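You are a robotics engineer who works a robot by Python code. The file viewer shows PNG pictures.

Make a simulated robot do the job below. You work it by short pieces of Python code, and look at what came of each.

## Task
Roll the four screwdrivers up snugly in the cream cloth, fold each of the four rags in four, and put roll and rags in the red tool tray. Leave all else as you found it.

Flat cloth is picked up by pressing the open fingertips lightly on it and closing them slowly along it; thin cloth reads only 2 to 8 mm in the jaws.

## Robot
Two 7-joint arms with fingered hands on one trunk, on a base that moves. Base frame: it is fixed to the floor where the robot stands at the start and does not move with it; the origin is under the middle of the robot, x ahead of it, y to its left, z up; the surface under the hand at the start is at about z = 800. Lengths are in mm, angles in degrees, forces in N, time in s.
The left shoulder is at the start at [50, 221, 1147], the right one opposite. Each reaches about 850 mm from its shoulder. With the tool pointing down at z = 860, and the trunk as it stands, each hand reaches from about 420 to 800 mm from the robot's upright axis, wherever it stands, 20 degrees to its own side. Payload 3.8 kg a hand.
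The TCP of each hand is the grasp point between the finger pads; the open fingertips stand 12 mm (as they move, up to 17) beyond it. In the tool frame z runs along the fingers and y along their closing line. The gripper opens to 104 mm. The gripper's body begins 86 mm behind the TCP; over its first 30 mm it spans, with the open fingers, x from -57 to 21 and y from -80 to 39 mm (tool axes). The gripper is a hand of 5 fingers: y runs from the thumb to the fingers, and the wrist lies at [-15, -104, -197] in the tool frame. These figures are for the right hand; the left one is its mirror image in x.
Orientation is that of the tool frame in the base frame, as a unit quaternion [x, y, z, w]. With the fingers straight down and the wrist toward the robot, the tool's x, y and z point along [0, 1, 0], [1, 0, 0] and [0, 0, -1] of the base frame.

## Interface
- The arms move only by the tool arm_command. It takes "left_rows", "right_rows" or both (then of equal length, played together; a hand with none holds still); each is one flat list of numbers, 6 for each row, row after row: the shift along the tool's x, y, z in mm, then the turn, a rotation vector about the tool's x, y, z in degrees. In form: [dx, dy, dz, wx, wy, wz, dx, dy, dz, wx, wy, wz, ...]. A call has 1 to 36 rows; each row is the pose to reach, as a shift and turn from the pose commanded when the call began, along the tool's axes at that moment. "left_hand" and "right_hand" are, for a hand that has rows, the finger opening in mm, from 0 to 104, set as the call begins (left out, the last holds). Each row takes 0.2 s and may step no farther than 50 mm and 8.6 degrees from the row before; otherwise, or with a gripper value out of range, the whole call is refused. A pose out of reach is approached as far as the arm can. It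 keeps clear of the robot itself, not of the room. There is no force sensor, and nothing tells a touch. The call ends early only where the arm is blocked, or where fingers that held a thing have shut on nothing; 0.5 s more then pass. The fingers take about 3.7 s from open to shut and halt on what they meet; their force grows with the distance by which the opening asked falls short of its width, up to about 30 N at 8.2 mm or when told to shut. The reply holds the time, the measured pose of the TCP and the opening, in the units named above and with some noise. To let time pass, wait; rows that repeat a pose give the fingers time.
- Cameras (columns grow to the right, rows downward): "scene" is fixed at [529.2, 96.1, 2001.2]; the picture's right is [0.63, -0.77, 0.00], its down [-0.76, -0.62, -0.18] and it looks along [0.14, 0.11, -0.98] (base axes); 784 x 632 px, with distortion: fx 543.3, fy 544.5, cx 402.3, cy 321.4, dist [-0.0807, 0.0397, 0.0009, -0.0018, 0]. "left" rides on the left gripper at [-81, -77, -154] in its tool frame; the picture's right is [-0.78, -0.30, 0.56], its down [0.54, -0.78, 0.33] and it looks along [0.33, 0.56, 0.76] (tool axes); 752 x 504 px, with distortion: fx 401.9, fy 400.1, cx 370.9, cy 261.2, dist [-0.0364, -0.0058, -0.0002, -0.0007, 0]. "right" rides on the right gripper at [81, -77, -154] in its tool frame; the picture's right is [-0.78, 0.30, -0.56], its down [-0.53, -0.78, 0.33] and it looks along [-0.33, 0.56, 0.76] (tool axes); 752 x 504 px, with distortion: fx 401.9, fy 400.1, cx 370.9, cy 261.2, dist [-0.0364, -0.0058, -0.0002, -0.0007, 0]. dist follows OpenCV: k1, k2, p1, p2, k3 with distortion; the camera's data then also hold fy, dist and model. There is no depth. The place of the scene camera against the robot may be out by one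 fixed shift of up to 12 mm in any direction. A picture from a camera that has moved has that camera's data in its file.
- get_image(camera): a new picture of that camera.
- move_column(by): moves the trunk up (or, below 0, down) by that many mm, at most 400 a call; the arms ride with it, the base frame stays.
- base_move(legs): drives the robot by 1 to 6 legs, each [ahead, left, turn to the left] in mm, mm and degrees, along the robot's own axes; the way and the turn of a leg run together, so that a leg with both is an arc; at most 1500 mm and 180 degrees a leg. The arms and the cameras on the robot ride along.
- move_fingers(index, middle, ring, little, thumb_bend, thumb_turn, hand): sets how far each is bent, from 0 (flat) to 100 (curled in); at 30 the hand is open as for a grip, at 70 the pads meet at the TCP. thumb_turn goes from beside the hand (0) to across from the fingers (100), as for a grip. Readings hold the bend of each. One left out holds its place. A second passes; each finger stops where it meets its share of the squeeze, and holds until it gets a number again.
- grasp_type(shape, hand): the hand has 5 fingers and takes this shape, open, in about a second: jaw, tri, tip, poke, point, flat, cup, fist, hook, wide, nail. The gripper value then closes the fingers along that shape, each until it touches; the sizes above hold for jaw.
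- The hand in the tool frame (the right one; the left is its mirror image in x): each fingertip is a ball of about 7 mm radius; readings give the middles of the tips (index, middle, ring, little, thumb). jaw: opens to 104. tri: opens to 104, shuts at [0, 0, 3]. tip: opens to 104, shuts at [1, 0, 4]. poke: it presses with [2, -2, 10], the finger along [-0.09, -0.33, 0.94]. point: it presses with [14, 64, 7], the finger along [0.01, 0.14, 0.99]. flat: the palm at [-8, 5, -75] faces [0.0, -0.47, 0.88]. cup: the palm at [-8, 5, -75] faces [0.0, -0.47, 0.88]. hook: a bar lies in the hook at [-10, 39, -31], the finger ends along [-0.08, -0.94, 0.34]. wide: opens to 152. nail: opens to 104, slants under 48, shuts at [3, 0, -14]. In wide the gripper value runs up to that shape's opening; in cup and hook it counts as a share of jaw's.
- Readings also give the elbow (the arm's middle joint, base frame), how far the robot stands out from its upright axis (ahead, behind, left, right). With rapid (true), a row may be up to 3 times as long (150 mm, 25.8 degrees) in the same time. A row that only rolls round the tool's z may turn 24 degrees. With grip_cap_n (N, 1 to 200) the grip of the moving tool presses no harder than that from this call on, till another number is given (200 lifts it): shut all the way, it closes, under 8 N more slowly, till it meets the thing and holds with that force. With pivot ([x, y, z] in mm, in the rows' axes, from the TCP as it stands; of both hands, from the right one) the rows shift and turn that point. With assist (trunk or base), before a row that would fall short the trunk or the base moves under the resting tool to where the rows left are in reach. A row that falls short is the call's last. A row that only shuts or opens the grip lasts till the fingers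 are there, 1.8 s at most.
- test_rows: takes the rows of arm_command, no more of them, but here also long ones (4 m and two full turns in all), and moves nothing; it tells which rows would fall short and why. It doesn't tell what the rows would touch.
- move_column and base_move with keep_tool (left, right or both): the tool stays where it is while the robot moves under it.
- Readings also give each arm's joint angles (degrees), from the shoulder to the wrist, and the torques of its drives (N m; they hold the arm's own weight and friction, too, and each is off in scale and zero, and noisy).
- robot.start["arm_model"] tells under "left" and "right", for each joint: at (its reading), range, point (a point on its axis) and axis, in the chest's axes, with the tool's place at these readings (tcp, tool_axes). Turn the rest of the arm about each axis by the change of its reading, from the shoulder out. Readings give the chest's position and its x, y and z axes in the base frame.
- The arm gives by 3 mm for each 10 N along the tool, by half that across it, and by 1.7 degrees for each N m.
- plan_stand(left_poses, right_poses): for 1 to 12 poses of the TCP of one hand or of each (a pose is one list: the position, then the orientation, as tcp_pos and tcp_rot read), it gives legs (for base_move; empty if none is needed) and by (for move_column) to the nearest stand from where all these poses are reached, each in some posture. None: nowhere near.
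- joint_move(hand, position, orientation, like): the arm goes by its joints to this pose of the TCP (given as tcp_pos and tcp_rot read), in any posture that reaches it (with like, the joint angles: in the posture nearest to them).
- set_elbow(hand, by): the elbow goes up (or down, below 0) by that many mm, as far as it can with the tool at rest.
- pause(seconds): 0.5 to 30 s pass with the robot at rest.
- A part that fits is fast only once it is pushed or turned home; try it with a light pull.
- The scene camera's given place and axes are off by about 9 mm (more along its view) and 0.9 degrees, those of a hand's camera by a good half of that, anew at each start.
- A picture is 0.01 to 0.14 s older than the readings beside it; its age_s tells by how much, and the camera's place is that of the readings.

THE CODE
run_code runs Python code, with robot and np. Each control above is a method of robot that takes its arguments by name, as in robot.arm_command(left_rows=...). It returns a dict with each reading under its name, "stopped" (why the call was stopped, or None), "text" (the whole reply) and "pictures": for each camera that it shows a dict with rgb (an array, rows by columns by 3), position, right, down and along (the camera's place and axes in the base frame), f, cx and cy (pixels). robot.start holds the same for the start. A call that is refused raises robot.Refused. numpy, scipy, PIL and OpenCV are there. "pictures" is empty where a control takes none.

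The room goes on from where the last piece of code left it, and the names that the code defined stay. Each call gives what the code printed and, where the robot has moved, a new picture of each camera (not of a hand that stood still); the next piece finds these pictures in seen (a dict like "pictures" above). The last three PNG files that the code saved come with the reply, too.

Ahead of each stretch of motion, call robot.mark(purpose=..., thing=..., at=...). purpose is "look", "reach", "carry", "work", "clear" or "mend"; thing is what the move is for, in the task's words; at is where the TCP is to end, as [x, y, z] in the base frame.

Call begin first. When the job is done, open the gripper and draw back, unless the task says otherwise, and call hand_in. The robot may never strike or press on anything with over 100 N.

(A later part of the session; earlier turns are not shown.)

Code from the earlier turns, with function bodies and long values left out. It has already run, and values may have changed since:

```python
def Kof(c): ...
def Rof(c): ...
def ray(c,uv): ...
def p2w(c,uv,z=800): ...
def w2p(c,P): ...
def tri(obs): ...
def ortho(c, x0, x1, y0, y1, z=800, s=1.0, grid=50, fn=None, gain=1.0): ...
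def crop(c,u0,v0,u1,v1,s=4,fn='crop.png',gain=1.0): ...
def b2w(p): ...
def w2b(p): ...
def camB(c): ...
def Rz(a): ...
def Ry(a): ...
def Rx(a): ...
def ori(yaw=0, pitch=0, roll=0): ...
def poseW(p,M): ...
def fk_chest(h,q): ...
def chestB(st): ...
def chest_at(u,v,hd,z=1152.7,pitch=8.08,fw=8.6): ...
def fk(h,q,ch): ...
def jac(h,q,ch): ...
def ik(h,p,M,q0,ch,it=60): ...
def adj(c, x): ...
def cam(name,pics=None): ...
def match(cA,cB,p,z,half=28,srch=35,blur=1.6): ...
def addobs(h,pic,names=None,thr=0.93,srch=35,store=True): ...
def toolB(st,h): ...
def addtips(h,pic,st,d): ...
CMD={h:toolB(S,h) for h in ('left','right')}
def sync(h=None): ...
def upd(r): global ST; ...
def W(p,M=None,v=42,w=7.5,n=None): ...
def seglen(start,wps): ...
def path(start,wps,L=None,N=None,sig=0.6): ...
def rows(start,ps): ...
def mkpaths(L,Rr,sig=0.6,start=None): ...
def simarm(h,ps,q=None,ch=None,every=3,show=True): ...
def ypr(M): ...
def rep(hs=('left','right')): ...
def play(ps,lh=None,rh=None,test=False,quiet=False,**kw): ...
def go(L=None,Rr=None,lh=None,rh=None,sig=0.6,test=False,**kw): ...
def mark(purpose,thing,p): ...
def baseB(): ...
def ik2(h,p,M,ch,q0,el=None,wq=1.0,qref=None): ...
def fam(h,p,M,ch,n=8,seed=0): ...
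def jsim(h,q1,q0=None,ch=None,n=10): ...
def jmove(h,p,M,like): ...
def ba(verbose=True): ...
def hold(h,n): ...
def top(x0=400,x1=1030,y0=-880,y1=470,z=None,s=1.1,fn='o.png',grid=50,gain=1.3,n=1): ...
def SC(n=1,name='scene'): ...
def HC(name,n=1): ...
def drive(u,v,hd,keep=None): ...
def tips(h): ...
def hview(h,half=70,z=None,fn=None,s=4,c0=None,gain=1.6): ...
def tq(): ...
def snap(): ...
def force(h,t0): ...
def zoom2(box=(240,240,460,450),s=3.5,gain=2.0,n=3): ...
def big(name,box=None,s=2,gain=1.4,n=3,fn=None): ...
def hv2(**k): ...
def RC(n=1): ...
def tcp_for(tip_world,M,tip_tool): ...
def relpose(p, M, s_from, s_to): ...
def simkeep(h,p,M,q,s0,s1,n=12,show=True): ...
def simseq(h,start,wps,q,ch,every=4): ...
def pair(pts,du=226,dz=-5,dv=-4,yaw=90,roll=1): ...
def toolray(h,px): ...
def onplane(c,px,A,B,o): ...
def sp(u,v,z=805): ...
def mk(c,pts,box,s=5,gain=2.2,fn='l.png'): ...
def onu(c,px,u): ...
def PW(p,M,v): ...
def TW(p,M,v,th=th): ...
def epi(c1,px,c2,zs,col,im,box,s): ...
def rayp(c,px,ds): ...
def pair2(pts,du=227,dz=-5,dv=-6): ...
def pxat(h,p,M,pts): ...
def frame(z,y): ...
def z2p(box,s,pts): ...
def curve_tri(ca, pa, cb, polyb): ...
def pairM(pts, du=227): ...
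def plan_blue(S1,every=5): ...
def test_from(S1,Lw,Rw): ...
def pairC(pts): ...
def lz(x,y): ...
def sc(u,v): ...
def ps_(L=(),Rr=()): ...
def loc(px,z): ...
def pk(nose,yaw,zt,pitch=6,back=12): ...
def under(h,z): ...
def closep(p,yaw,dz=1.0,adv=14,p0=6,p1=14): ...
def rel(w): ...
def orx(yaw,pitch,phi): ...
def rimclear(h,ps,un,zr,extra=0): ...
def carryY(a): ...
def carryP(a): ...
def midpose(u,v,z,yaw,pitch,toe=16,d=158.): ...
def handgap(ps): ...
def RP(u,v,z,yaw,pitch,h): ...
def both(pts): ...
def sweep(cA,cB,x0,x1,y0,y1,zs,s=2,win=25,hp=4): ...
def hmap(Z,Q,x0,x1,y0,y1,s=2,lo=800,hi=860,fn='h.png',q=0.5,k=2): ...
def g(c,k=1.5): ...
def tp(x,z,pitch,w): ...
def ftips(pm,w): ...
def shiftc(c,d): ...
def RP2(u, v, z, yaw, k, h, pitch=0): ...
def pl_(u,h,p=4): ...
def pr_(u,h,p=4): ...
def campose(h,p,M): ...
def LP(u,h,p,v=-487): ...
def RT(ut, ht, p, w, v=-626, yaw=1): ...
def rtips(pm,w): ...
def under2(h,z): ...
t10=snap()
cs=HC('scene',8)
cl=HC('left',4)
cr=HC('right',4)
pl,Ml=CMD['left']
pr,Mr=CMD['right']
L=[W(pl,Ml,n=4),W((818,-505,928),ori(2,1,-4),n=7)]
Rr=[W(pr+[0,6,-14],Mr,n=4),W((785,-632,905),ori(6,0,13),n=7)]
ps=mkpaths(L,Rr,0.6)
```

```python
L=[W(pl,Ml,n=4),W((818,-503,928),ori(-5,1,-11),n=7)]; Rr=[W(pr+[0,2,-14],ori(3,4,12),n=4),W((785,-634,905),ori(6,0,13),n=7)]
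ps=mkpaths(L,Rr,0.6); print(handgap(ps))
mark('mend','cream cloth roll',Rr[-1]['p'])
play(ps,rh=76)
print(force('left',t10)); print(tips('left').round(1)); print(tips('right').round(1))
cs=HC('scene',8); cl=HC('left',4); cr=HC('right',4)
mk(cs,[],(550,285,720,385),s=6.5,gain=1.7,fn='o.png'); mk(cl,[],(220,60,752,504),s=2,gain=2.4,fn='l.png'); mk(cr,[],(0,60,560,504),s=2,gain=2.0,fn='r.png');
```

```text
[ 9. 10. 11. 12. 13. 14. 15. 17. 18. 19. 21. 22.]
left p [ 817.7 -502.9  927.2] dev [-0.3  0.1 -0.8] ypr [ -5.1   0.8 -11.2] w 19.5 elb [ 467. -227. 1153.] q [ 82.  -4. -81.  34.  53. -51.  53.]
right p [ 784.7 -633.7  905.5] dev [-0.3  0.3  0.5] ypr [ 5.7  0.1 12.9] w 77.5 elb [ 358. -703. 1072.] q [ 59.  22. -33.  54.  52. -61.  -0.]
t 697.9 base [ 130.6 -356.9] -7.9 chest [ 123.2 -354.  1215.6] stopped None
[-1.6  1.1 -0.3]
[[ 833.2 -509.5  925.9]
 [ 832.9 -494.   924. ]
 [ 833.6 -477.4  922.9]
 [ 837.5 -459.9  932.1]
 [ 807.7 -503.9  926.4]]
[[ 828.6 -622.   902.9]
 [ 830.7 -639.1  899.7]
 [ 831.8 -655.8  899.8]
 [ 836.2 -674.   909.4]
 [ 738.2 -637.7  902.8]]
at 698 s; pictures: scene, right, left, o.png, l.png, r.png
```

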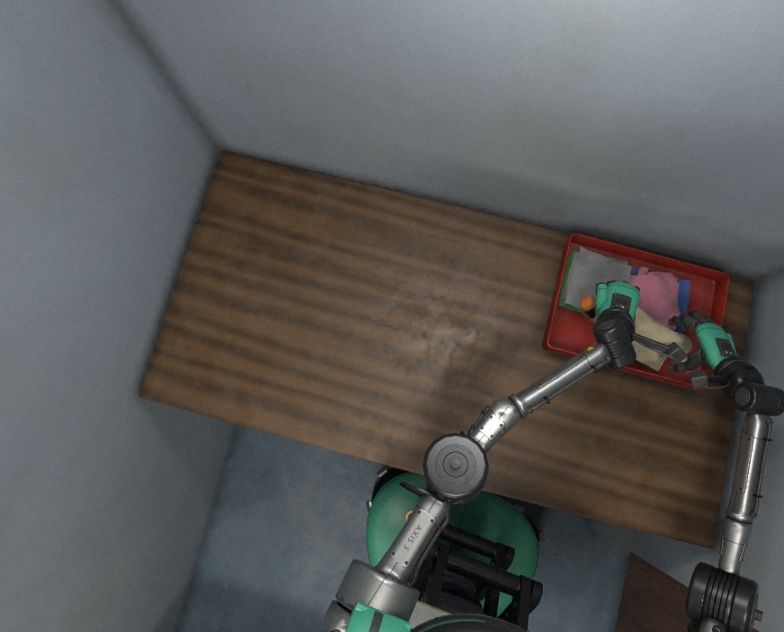

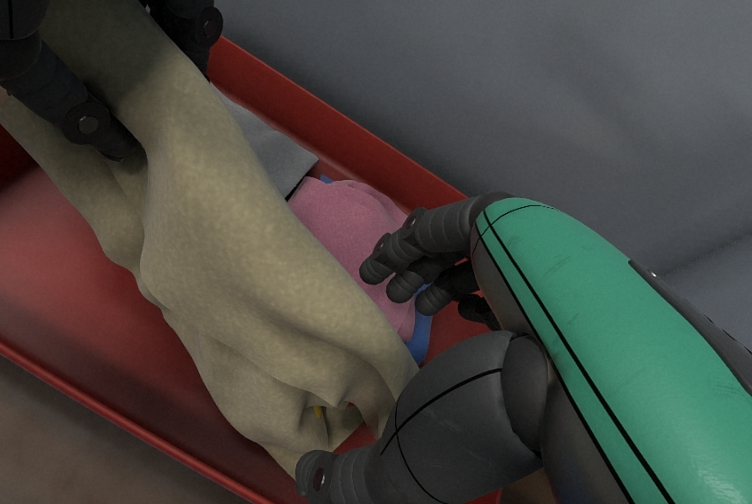

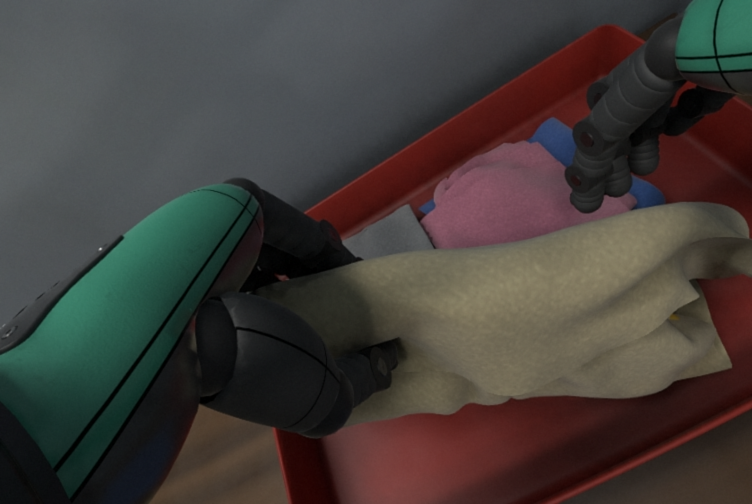

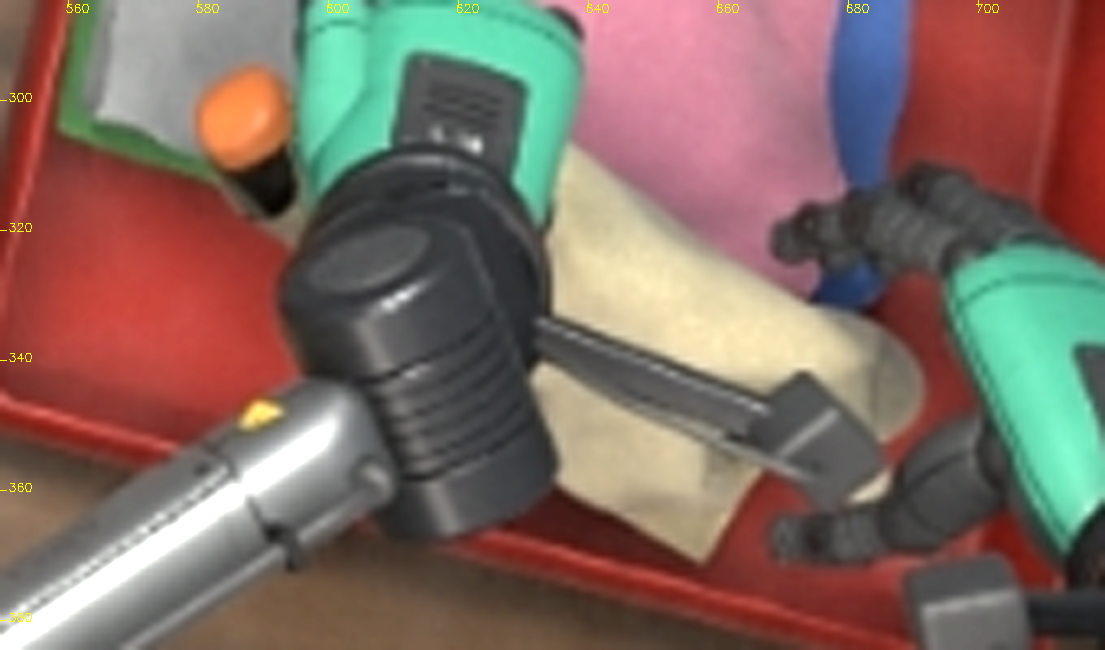

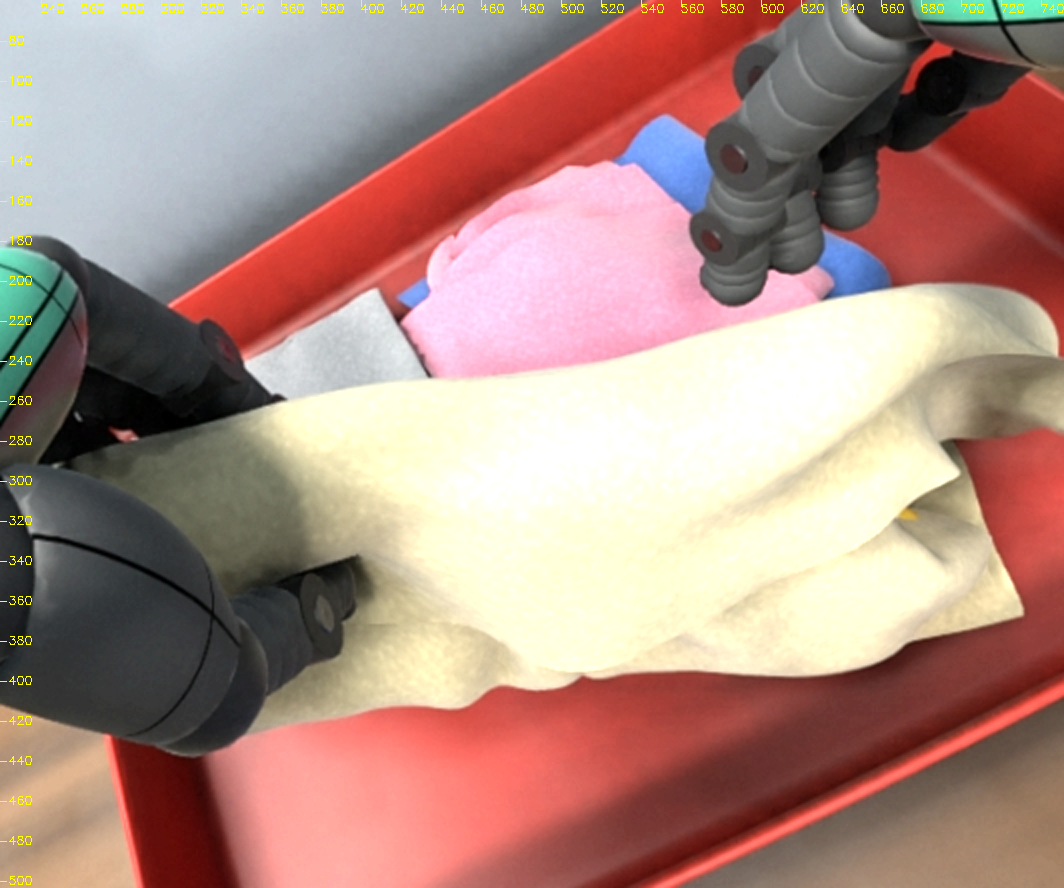

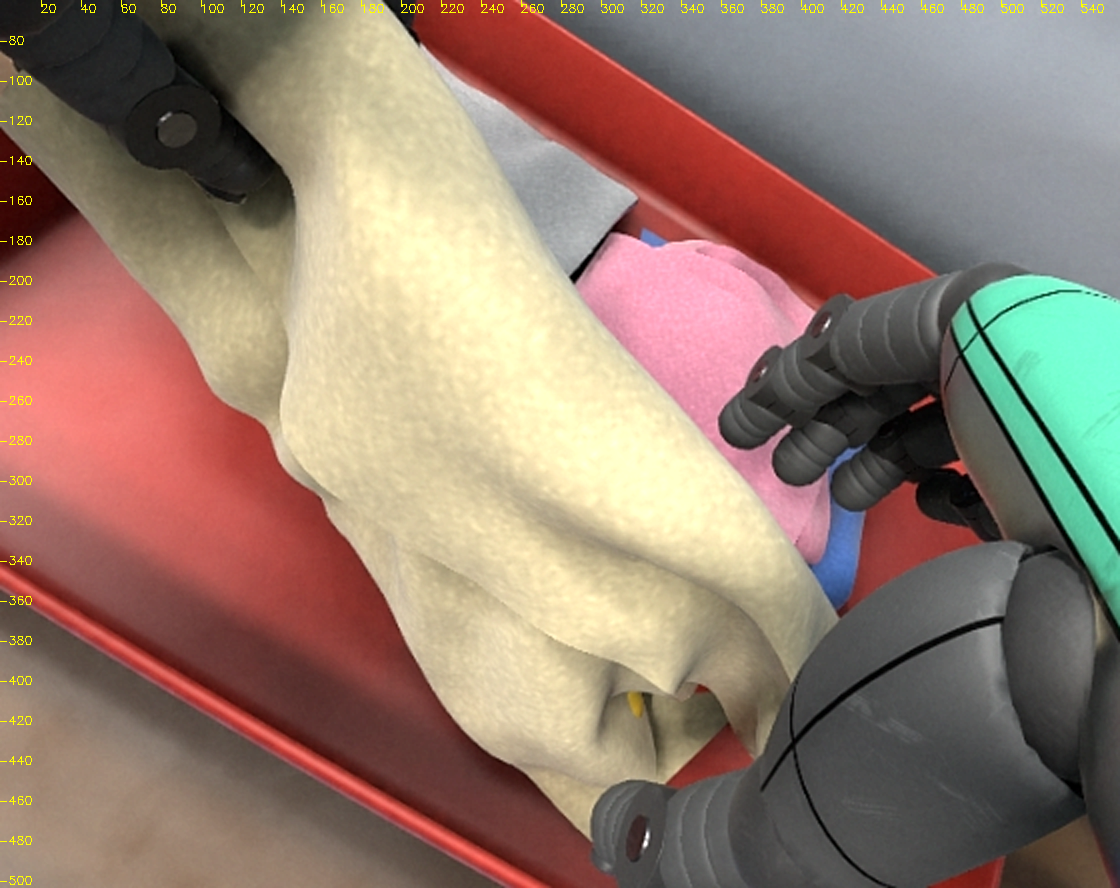

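```python
cls=shiftc(cl,(-6,3,-3))   # left camera in the right hand's frame
print('thumb check',tri([(cls,(383,362)),(cr,(87,124))]), tips('left')[4]+[-6,3,-3])
print('yellow',tri([(cls,(675,316)),(cr,(316,412))]))
print('corner',tri([(cls,(696,298)),(cr,(339,407))]))
print('bump',tri([(cls,(455,413)),(cr,(107,252))]))
print('bulge',tri([(cls,(512,397)),(cr,(142,280))]))
pa=np.array([(560,396),(600,398),(640,396),(675,381)],float); pb=np.array([(160,310),(190,355),(207,390),(222,415),(240,435),(262,443),(294,478)],float)
print(curve_tri(cls,pa,cr,pb).round())
css=shiftc(cs,(-9,13,-3))
print('low corner',tri([(cls,(730,367)),(css,(657,371))]))
for z in (870,890,910): print('orange butt',p2w(shiftc(cs,(0,8,0)),np.array([586,302.]),z).round())
print('far outline right cam',[p2w(cr,np.array(px,float),z).round() for px in ((300,212),(360,290),(415,362)) for z in (830,860)])
print('far outline scene',[p2w(css,np.array(px,float),z).round() for px in ((640,309),(660,323),(680,333)) for z in (830,860)])
```

```text
thumb check (array([ 789.2, -505.6,  945.8]), [array([-0. , -0.3]), array([-0.3,  0.2])]) [ 801.7 -500.9  923.4]
yellow (array([ 772.5, -641.3,  828.4]), [array([-0.5, -1.7]), array([-1.3,  1.1])])
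corner (array([ 771.6, -644.8,  858.1]), [array([-0.9, -5.3]), array([-4.2,  3.1])])
bump (array([ 775.6, -511.8,  878.4]), [array([-0.5, -3. ]), array([-3. ,  1.6])])
bulge (array([ 765.3, -540.2,  901.4]), [array([-0.7, -3.7]), array([-3.6,  2.1])])
[[ 772. -567.  777.]
 [ 783. -627.  508.]
 [ 746. -596.  837.]
 [ 739. -588.  927.]]
low corner (array([ 737.9, -657.1,  789.8]), [array([-2.4,  0.7]), array([0.6, 0.3])])
orange butt [ 842. -453.  870.]
orange butt [ 837. -447.  890.]
orange butt [ 831. -441.  910.]
far outline right cam [array([ 890., -566.,  830.]), array([ 868., -570.,  860.]), array([ 860., -632.,  830.]), array([ 841., -627.,  860.]), array([ 833., -688.,  830.]), array([ 818., -676.,  860.])]
far outline scene [array([ 857., -579.,  830.]), array([ 848., -568.,  860.]), array([ 837., -628.,  830.]), array([ 828., -615.,  860.]), array([ 825., -676.,  830.]), array([ 817., -662.,  860.])]
at 698 s; pictures: none, as the robot has not moved
```

```python
ML=ori(-5,1,-11)
L=[W((800,-498,935),ML,n=4),W((800,-498,935),ML,n=2)]
Rr=[W((786,-600,897),ori(2,-2,17),n=3),W((786,-582,862),ori(1,-3,17),n=3)]
ps=mkpaths(L,Rr,0.6); print(handgap(ps), rimclear('right',ps['right'],722,852,43))
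fin=(np.array([782,-578,834.]),ori(1,-2,17)); print(handgap({'left':[(np.array([800,-498,935.]),ML)],'right':[fin]}),rimclear('right',[fin],722,852,30),rtips(fin,60))
print(rtips(ps['right'][-1],86)); simarm('right',ps['right']+[fin],every=7); play(ps,test=True)
```

```text
[18. 11.  6.  1.  1.  6. 13. 18.] [74. 73. 71. 69. 62. 52. 41. 35.]
[46.] [9.] [[ 818.3 -571.   832.4]
 [ 818.9 -586.8  826. ]
 [ 820.1 -603.8  823.5]
 [ 744.9 -578.   833.2]]
[[ 835.3 -574.8  859.1]
 [ 835.7 -590.6  852.6]
 [ 836.9 -607.6  850.2]
 [ 736.  -582.2  862.5]]
right 0 [ 785.1 -629.2  903.9] q [ 59.  21. -33.  53.  53. -61.  -0.] err 0.1 0.0 elb [ 359. -700. 1072.] wr [ 688. -700. 1093.]
right 7 [ 786. -582.  862.] q [ 57.  16. -35.  49.  49. -57.   8.] err 0.1 0.0 elb [ 364. -674. 1060.] wr [ 693. -656. 1051.]
right 8 [ 782. -578.  834.] q [ 55.  15. -35.  48.  49. -53.   7.] err 0.0 0.0 elb [ 358. -670. 1049.] wr [ 685. -652. 1022.]
8 rows: every row is in reach
left fingertips at the last pose, as now bent (base frame): [[953.0, -109.0, 933.0], [945.0, -95.0, 931.0], [940.0, -80.0, 931.0], [935.0, -62.0, 939.0], [927.0, -115.0, 934.0]]
right fingertips at the last pose, as now bent (base frame): [[996.0, -166.0, 858.0], [1003.0, -181.0, 853.0], [1010.0, -196.0, 852.0], [1021.0, -212.0, 861.0], [917.0, -211.0, 862.0]]
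at 698 s; pictures: scene
```

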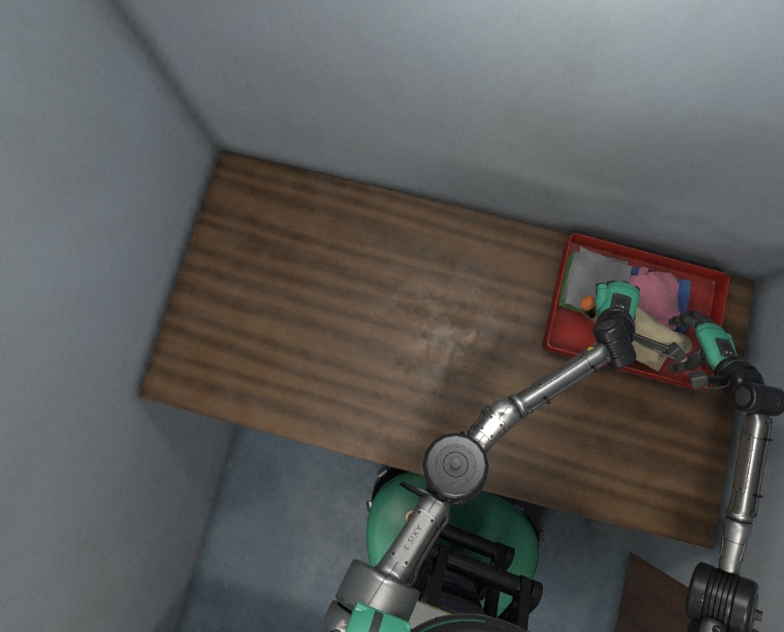

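```python
Rr=[W((786,-616,884),ori(3,-2,17),n=3),W((786,-586,860),ori(1,-3,17),n=3)]
ps=mkpaths(L,Rr,0.6); print(handgap(ps))
mark('reach','cream cloth roll',fin[0])
play(ps,rh=86)
t11=snap()
print(tips('right').round(1))
cr=HC('right',3); mk(cr,[],(0,60,560,504),s=2,gain=2.0,fn='r.png');
```

```text
[20. 19. 19. 20. 19. 18. 19. 21.]
left p [ 800.1 -498.   933.9] dev [ 0.1  0.  -1.1] ypr [ -5.1   0.9 -11. ] w 19.5 elb [ 474. -196. 1150.] q [ 81.   3. -82.  47.  50. -55.  59.]
right p [ 785.6 -585.6  859.5] dev [-0.4  0.4 -0.5] ypr [ 1. -3. 17.] w 87.5 elb [ 362. -674. 1059.] q [ 57.  16. -34.  49.  49. -57.   7.]
t 700.5 base [ 130.6 -356.9] -7.9 chest [ 123.3 -354.  1215.6] stopped None
[[ 835.1 -577.3  854.2]
 [ 835.1 -593.8  850.1]
 [ 835.2 -610.3  849.1]
 [ 834.7 -629.2  859.1]
 [ 734.3 -586.9  858.7]]
at 700 s; pictures: scene, right, left, r.png
```

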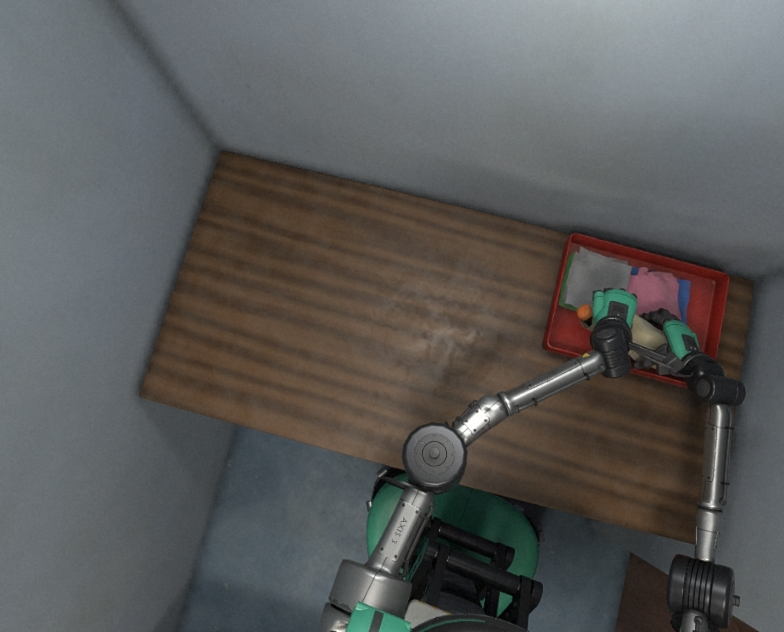

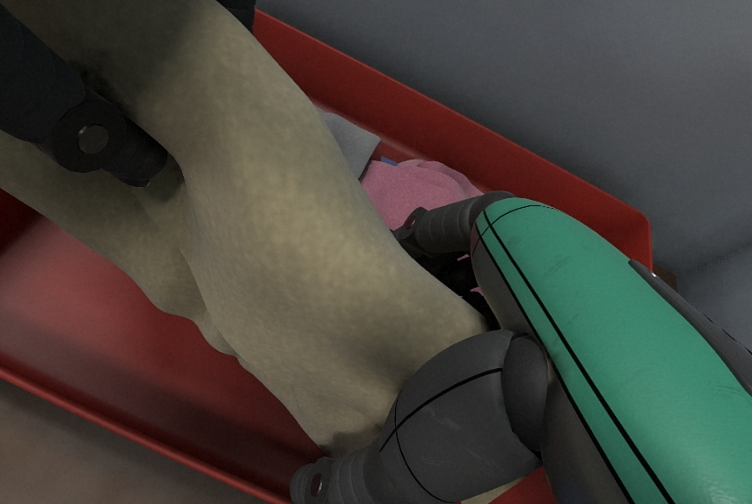

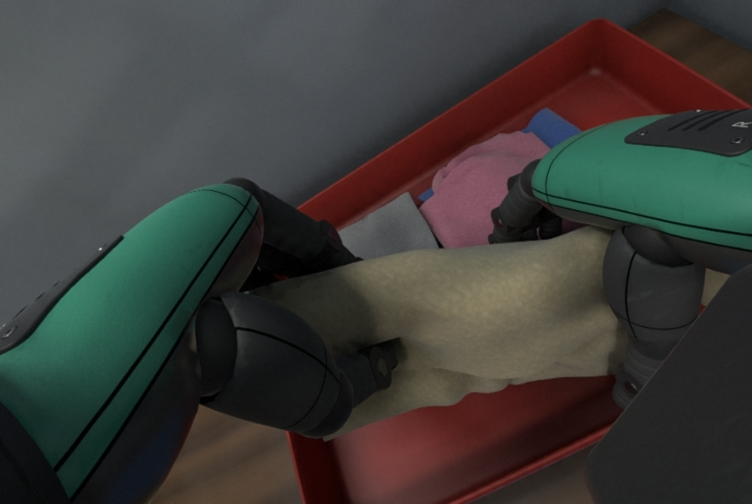

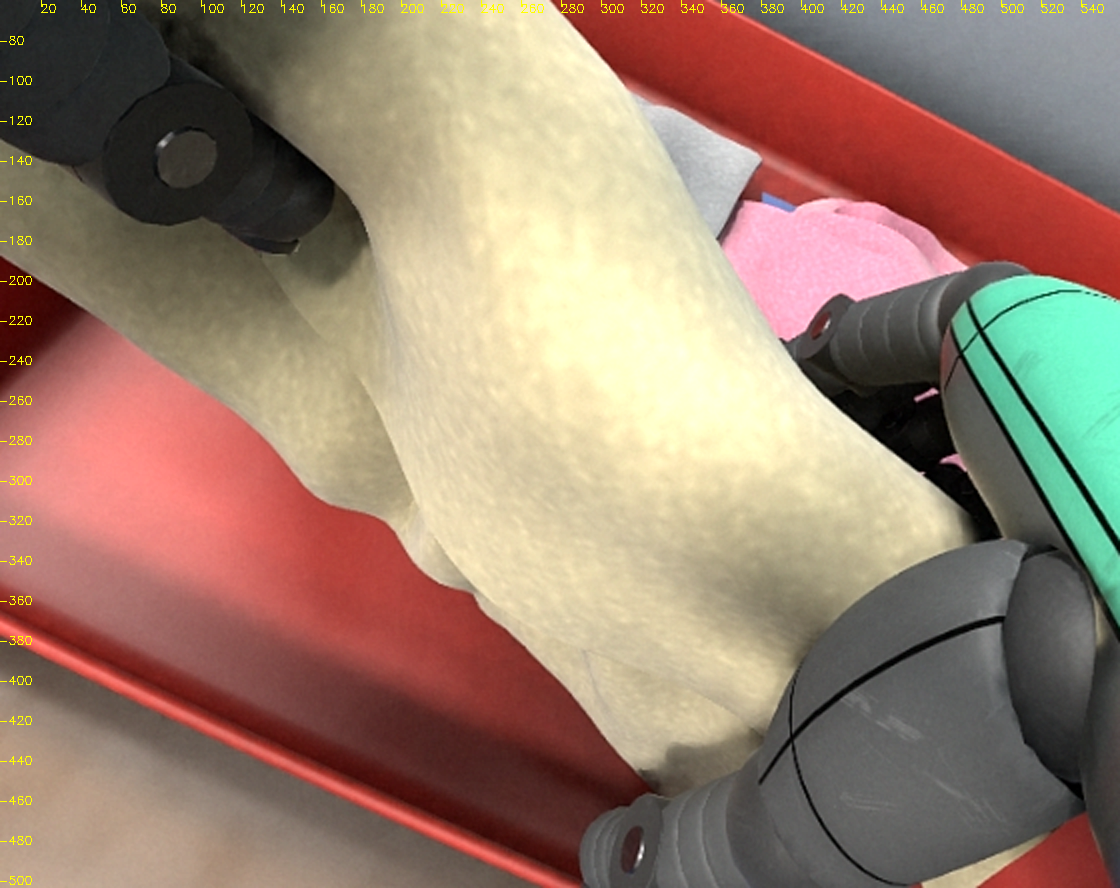

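```python
Rr=[W((782,-585,853),ori(1,-3,16),n=3),W((781,-584,829),ori(1,-2,15),n=4)]
ps=mkpaths(None,Rr,0.5); print(handgap(ps),rimclear('right',ps['right'],722,852,31))
play(ps,rh=62)
print(force('right',t11)); print(tips('right').round(1))
if abs(force('right',t11)[2])<8:
    go(None,[W(CMD['right'][0],CMD['right'][1],n=10)],rh=0,sig=0,grip_cap_n=18)
    print(force('right',t11)); print(tips('right').round(1)); rep(('left',))
cr=HC('right',3); mk(cr,[],(0,60,560,504),s=2,gain=2.0,fn='r.png');
```

```text
[22. 24. 26. 30. 36. 42. 47. 47.] [33. 31. 28. 24. 18. 12.  7.  4.]
right p [ 781.4 -581.9  837.4] dev [0.4 2.1 8.4] ypr [ 0.8 -1.9 15.2] w 51.8 elb [ 357. -672. 1049.] q [ 55.  16. -36.  50.  46. -54.   8.]
t 702.5 base [ 130.5 -356.8] -7.9 chest [ 122.  -353.4 1215.6] stopped None
[-1.4  1.1 11.6]
[[ 813.4 -575.2  833.8]
 [ 810.9 -591.3  828.9]
 [ 810.9 -606.8  828.7]
 [ 808.9 -625.7  836.4]
 [ 744.1 -576.7  837.5]]
at 703 s; pictures: scene, right, left, r.png
```

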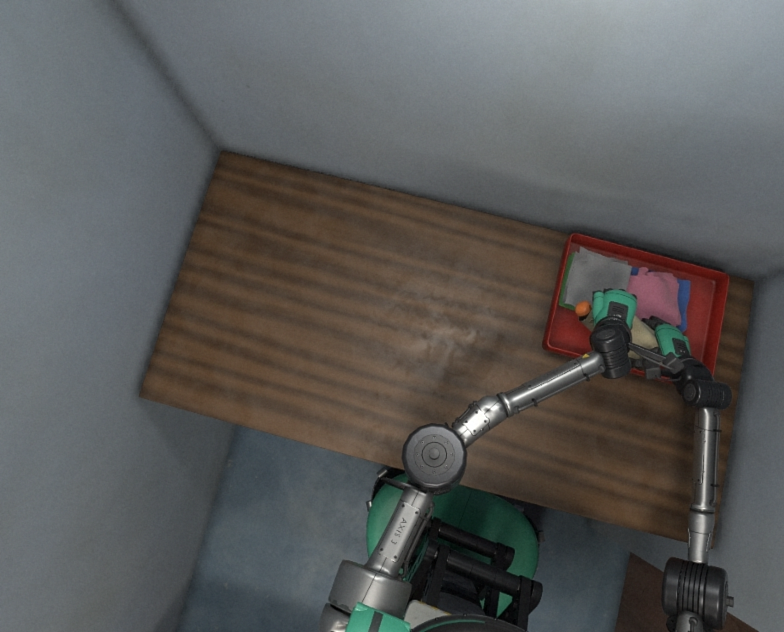

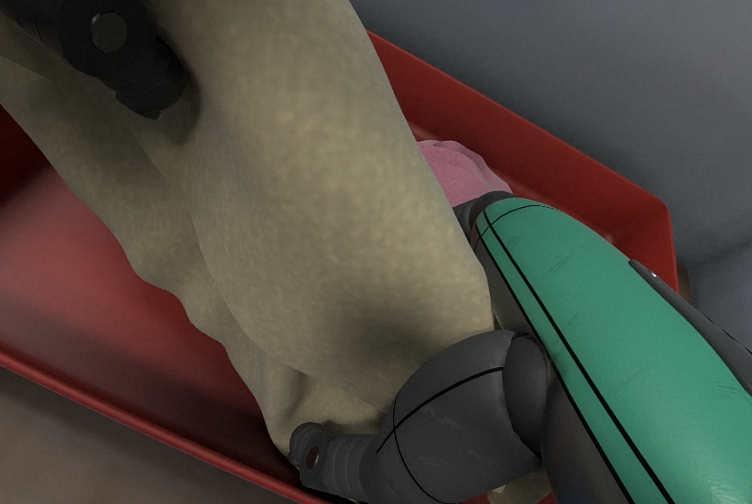

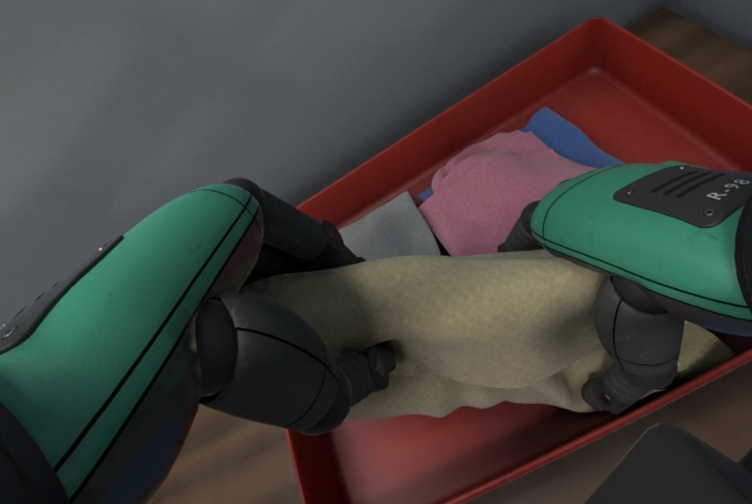

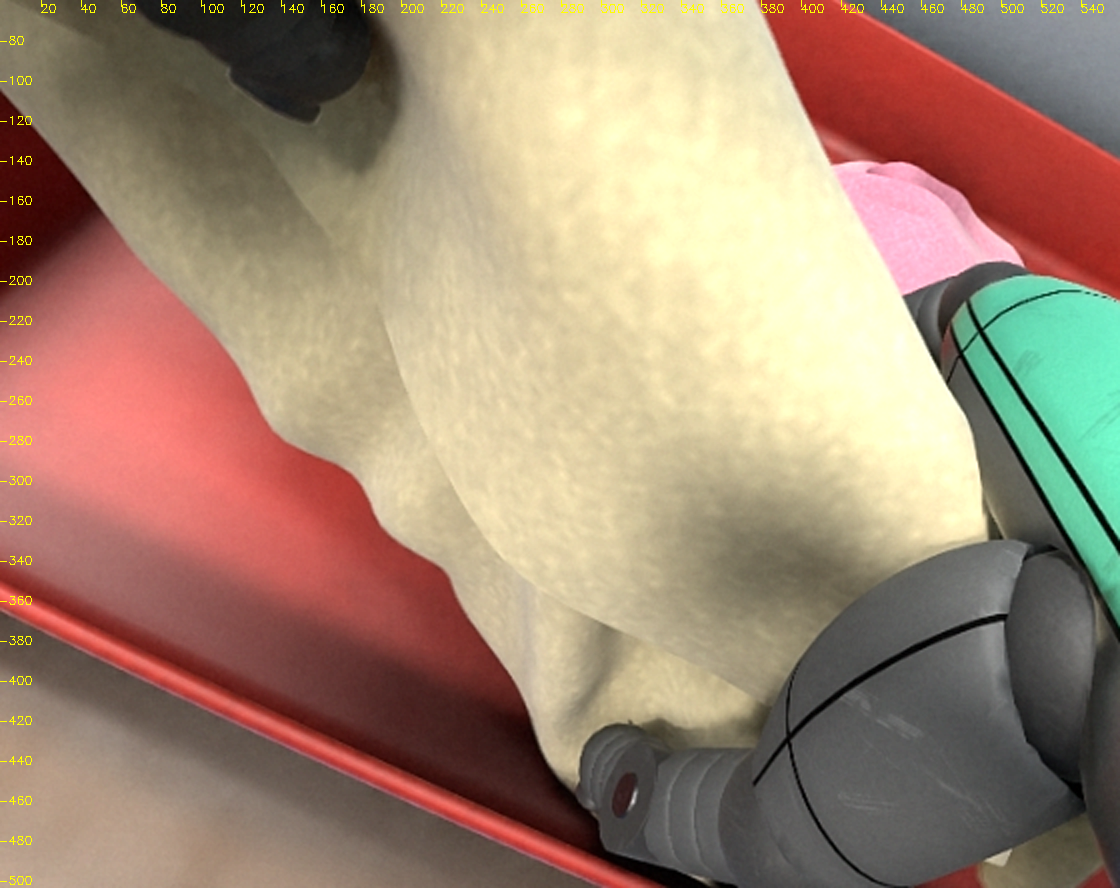

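```python
go(None,[W((781,-583,839),ori(1,-2,15),n=2)],sig=0)
print(force('right',t11)); print(tips('right').round(1))
cs=HC('scene',8); cl=HC('left',5); cr=HC('right',5); cls=shiftc(cl,(-6,3,-3))
mk(cl,[],(330,280,752,470),s=2.7,gain=2.6,fn='l.png'); mk(cr,[],(60,200,560,504),s=2.2,gain=1.9,fn='r.png'); mk(cs,[],(570,285,720,385),s=6.5,gain=1.7,fn='o.png');
```

```text
right p [ 780.1 -582.1  839.3] dev [-0.9  0.9  0.3] ypr [ 0.7 -2.  15. ] w 52.2 elb [ 355. -674. 1047.] q [ 54.  16. -36.  52.  46. -55.   9.]
t 704.3 base [ 130.6 -356.9] -7.9 chest [ 123.5 -354.2 1215.1] stopped None
[ 0.8  0.7 -0.3]
[[ 812.1 -575.5  835.6]
 [ 809.5 -591.6  830.8]
 [ 811.5 -609.2  831.3]
 [ 807.5 -626.   838.4]
 [ 742.  -579.8  838.3]]
at 705 s; pictures: scene, l.png, r.png, o.png
```

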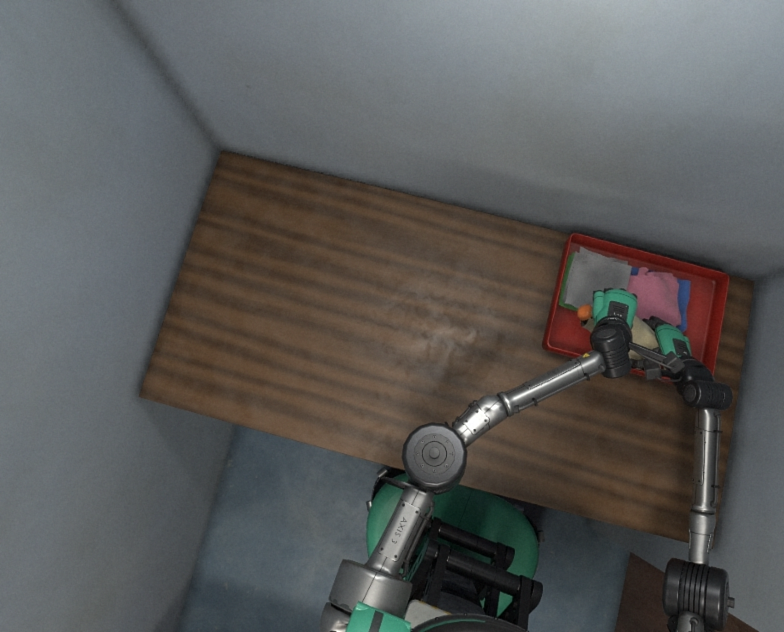

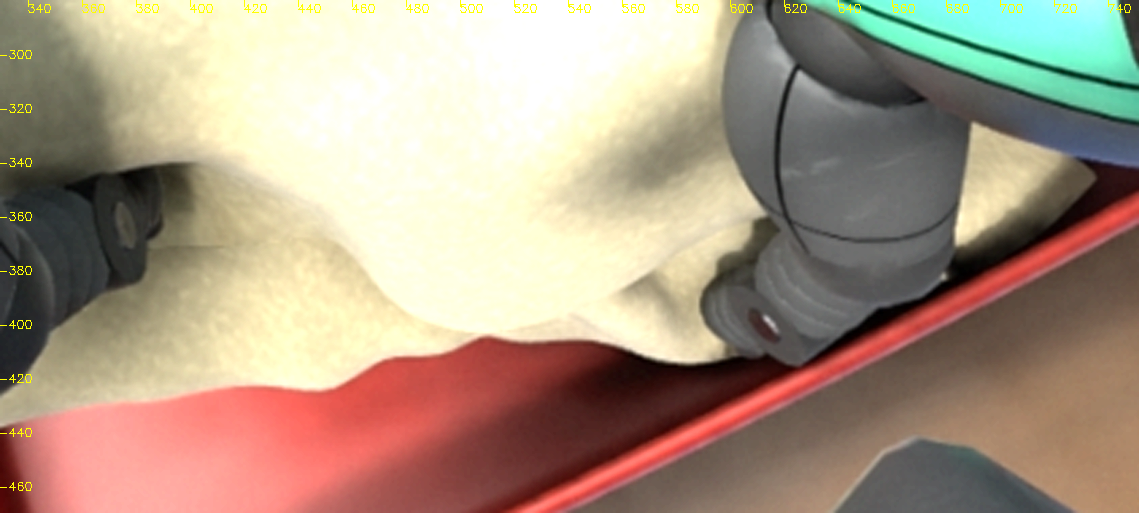

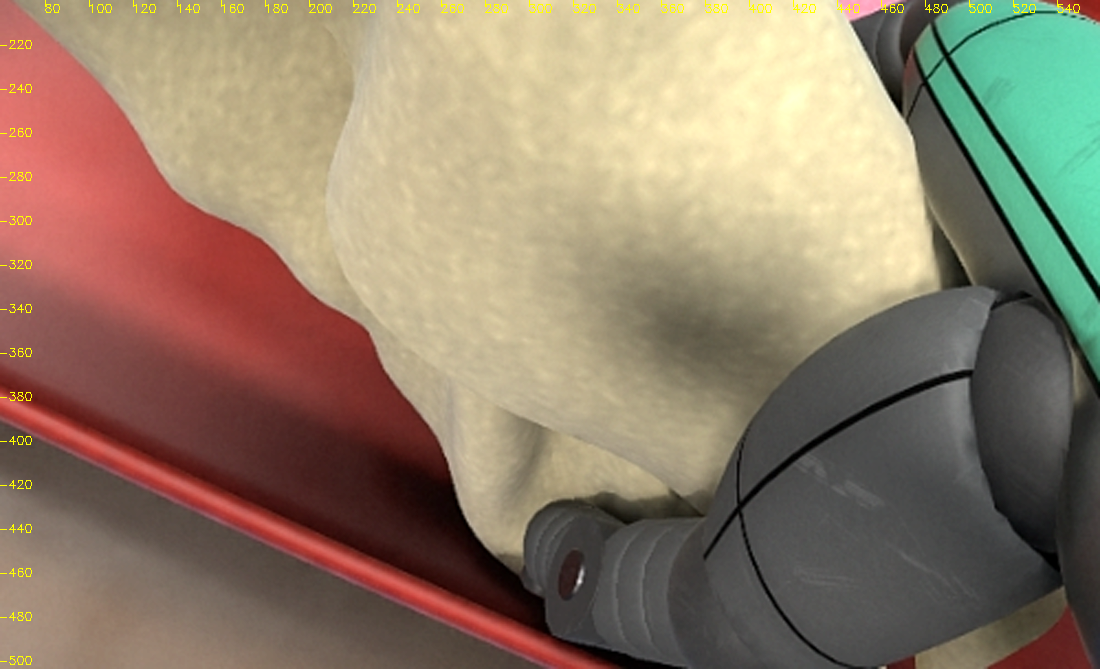

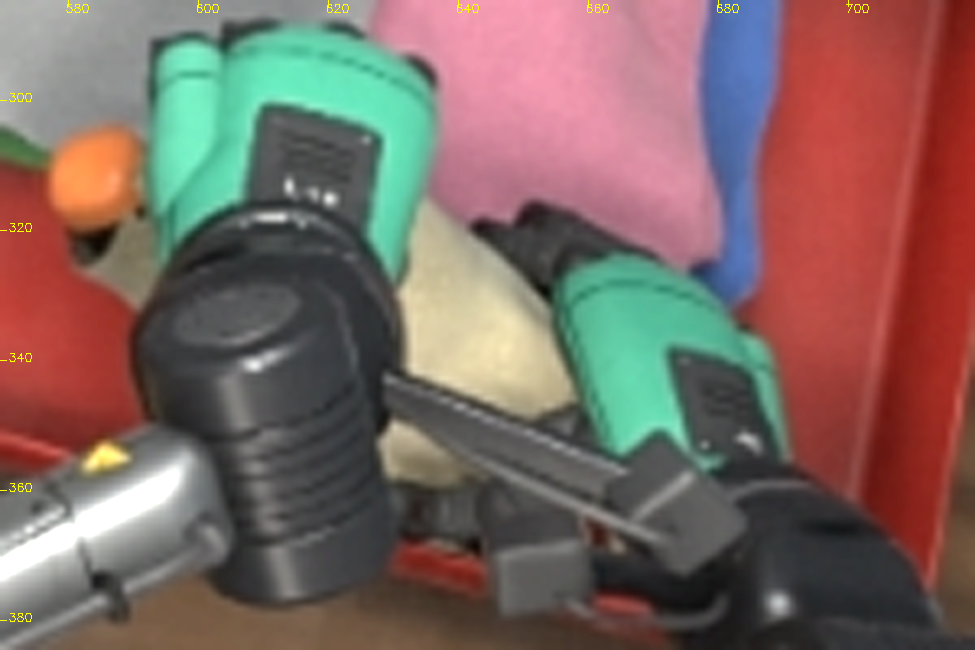

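```python
print('thumb bolt',tri([(cls,(612,399)),(cr,(319,460))]))
print('crease',tri([(cls,(570,381)),(cr,(305,396))]))
print('hem/ridge',tri([(cls,(541,396)),(cr,(263,372))]))
pa=np.array([(445,424),(475,412),(510,405),(540,406),(560,409),(575,413),(590,414)],float); pb=np.array([(120,245),(140,286),(178,307),(200,332),(225,349),(235,370),(258,400),(266,425),(275,443),(295,457)],float)
print(curve_tri(shiftc(cls,(0,2,0)),pa,cr,pb).round())
for z in (812,820,830): print(z,p2w(cr,pb[5:],z).round().tolist())
Z,Q=sweep(shiftc(cls,(0,2,0)),cr,725,830,-610,-480,np.arange(800,950,1.0),s=2,win=21,hp=3); hmap(Z,Q,725,830,-610,-480,lo=805,hi=930,q=0.35,k=3)
```

```text
thumb bolt (array([ 726.5, -564.8,  922.7]), [array([-1.3, -0.8]), array([0.1, 2.8])])
crease (array([ 741.1, -559.2,  903.3]), [array([ 0.9, -0.4]), array([-1.5, -0.8])])
hem/ridge (array([ 743. , -546.6,  897.5]), [array([ 1.5, -2.5]), array([-5.1,  0.4])])
[[ 763. -492.  851.]
 [ 742. -519.  938.]
 [ 742. -530.  918.]
 [ 731. -539.  961.]
 [ 724. -542.  987.]
 [ 722. -543.  996.]
 [ 720. -545. 1001.]]
812 [[759.0, -536.0, 812.0], [751.0, -552.0, 812.0], [743.0, -560.0, 812.0], [737.0, -566.0, 812.0], [735.0, -577.0, 812.0]]
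820 [[757.0, -537.0, 820.0], [750.0, -551.0, 820.0], [742.0, -559.0, 820.0], [736.0, -566.0, 820.0], [734.0, -576.0, 820.0]]
830 [[755.0, -537.0, 830.0], [748.0, -551.0, 830.0], [740.0, -558.0, 830.0], [736.0, -565.0, 830.0], [734.0, -574.0, 830.0]]
at 705 s; pictures: h.png
```

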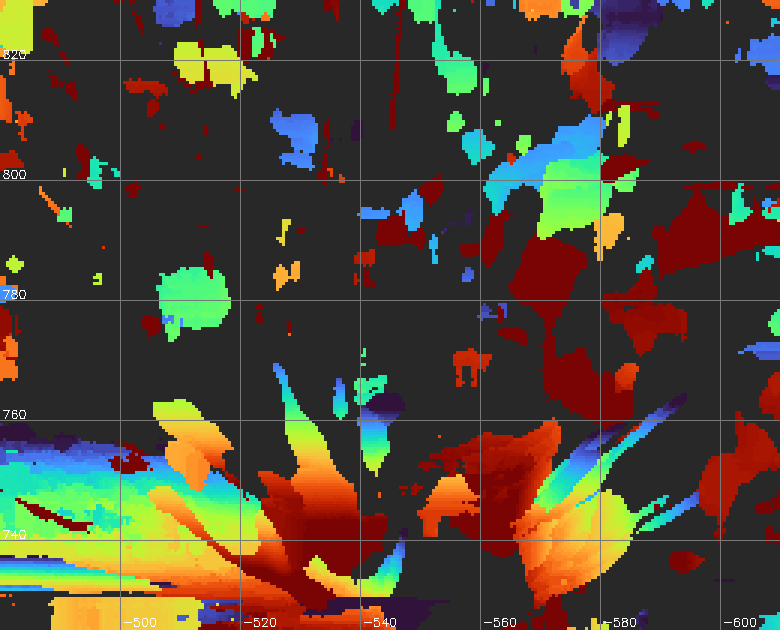

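```python
Rr=[W((778,-584,846),ori(1,-6,13),n=3),W((776,-584,840),ori(1,-8,13),n=2),W((777,-584,829),ori(1,-7,13),n=3)]
ps=mkpaths(None,Rr,0.4); print(rimclear('right',ps['right'],722,852,36),rtips(ps['right'][-1],72))
play(ps,rh=72)
print(force('right',t11)); print(tips('right').round(1))
cr=HC('right',3); mk(cr,[],(60,200,560,504),s=2.2,gain=1.9,fn='r.png');
```

```text
[13. 17. 20. 21. 19. 16. 12.  8.  6.] [[ 819.  -576.9  823. ]
 [ 819.1 -593.2  817.7]
 [ 820.3 -610.3  816.4]
 [ 734.1 -584.3  832.1]]
right p [ 775.9 -584.   829.3] dev [-1.1 -0.   0.3] ypr [ 0.9 -7.4 13.1] w 67.8 elb [ 370. -661. 1061.] q [ 58.  13. -37.  44.  45. -58.   8.]
t 706.9 base [ 130.5 -356.8] -7.9 chest [ 123.4 -354.  1215.2] stopped None
[-0.1  0.1  0.2]
[[ 815.2 -576.3  821.9]
 [ 815.2 -593.1  818. ]
 [ 813.7 -610.7  817.8]
 [ 817.1 -627.7  826.2]
 [ 736.4 -583.9  830.7]]
at 707 s; pictures: scene, right, r.png
```

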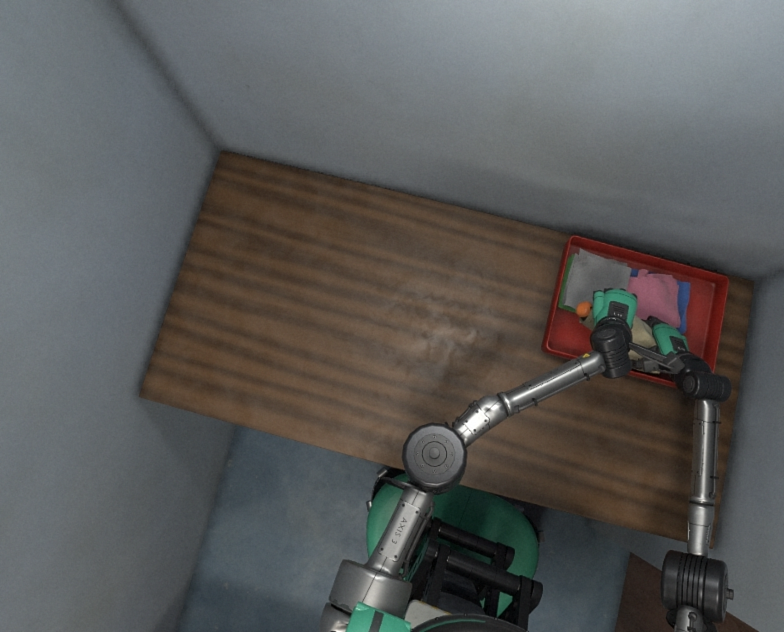

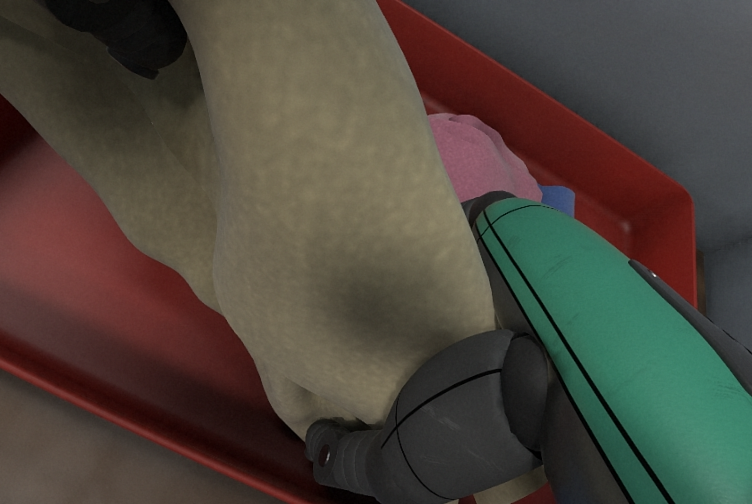

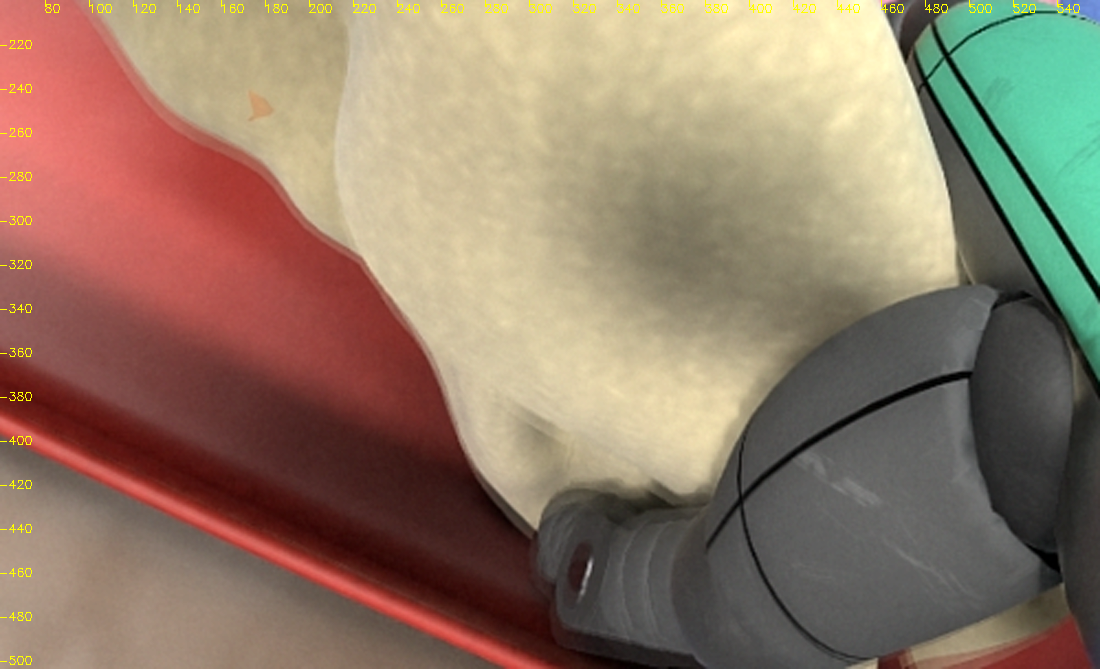

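```python
Rr=[W((781,-584,824),ori(1,-2,13),n=4)]; L=[W((800,-502,950),ML,n=4)]
ps=mkpaths(L,Rr,0.3); print(handgap(ps),rimclear('right',ps['right'],722,852,28),rtips(ps['right'][-1],56))
play(ps,rh=56)
F=force('right',t11); print(F); print(tips('right').round(1))
if abs(F[2])<8:
    go(None,[W((780,-584,824),ori(1,0,13),n=10)],rh=0,sig=0,grip_cap_n=18)
    print(force('right',t11)); print(tips('right').round(1)); rep(('left',))
cr=HC('right',1); mk(cr,[],(60,200,560,504),s=2.2,gain=1.9,fn='r.png');
```

```text
[35. 36. 37. 39.] [6. 5. 3. 2.] [[ 815.3 -577.1  822. ]
 [ 815.9 -593.3  816.7]
 [ 817.2 -610.4  815.5]
 [ 745.9 -584.1  823.1]]
left p [ 800.1 -502.   948.8] dev [ 0.1 -0.  -1.2] ypr [ -5.2   0.8 -10.9] w 13.2 elb [ 475. -198. 1157.] q [ 82.   2. -81.  47.  51. -56.  59.]
right p [ 780.4 -584.1  825.2] dev [-0.6 -0.1  1.2] ypr [ 1.1 -2.2 12.8] w 55.5 elb [ 356. -669. 1047.] q [ 54.  15. -36.  49.  44. -53.   8.]
t 709.3 base [ 130.6 -356.9] -7.9 chest [ 123.5 -354.3 1215.2] stopped None
[1.2 0.7 0.9]
[[ 814.8 -576.5  820.8]
 [ 814.9 -593.9  817.5]
 [ 816.3 -609.8  817.8]
 [ 818.3 -627.6  826.5]
 [ 744.3 -583.9  824.1]]
right p [ 779.6 -584.4  824.5] dev [-0.4 -0.4  0.5] ypr [ 1.1 -0.3 12.8] w 26.5 elb [ 349. -674. 1040.] q [ 52.  16. -36.  52.  44. -52.   9.]
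t 711.8 base [ 130.6 -356.9] -7.9 chest [ 123.6 -354.3 1215.2] stopped None
[1.2 0.4 0.1]
[[ 791.6 -577.3  822.6]
 [ 779.4 -594.8  820.1]
 [ 785.9 -611.   817.1]
 [ 798.  -628.6  828. ]
 [ 741.6 -583.8  821.8]]
left p [ 800.2 -501.9  948.9] dev [ 0.2  0.1 -1.1] ypr [ -5.2   0.8 -10.9] w 13.0 elb [ 475. -198. 1157.] q [ 82.   2. -81.  47.  51. -56.  59.]
t 711.8 base [ 130.6 -356.9] -7.9 chest [ 123.6 -354.3 1215.2] stopped None
at 712 s; pictures: scene, right, left, r.png
```

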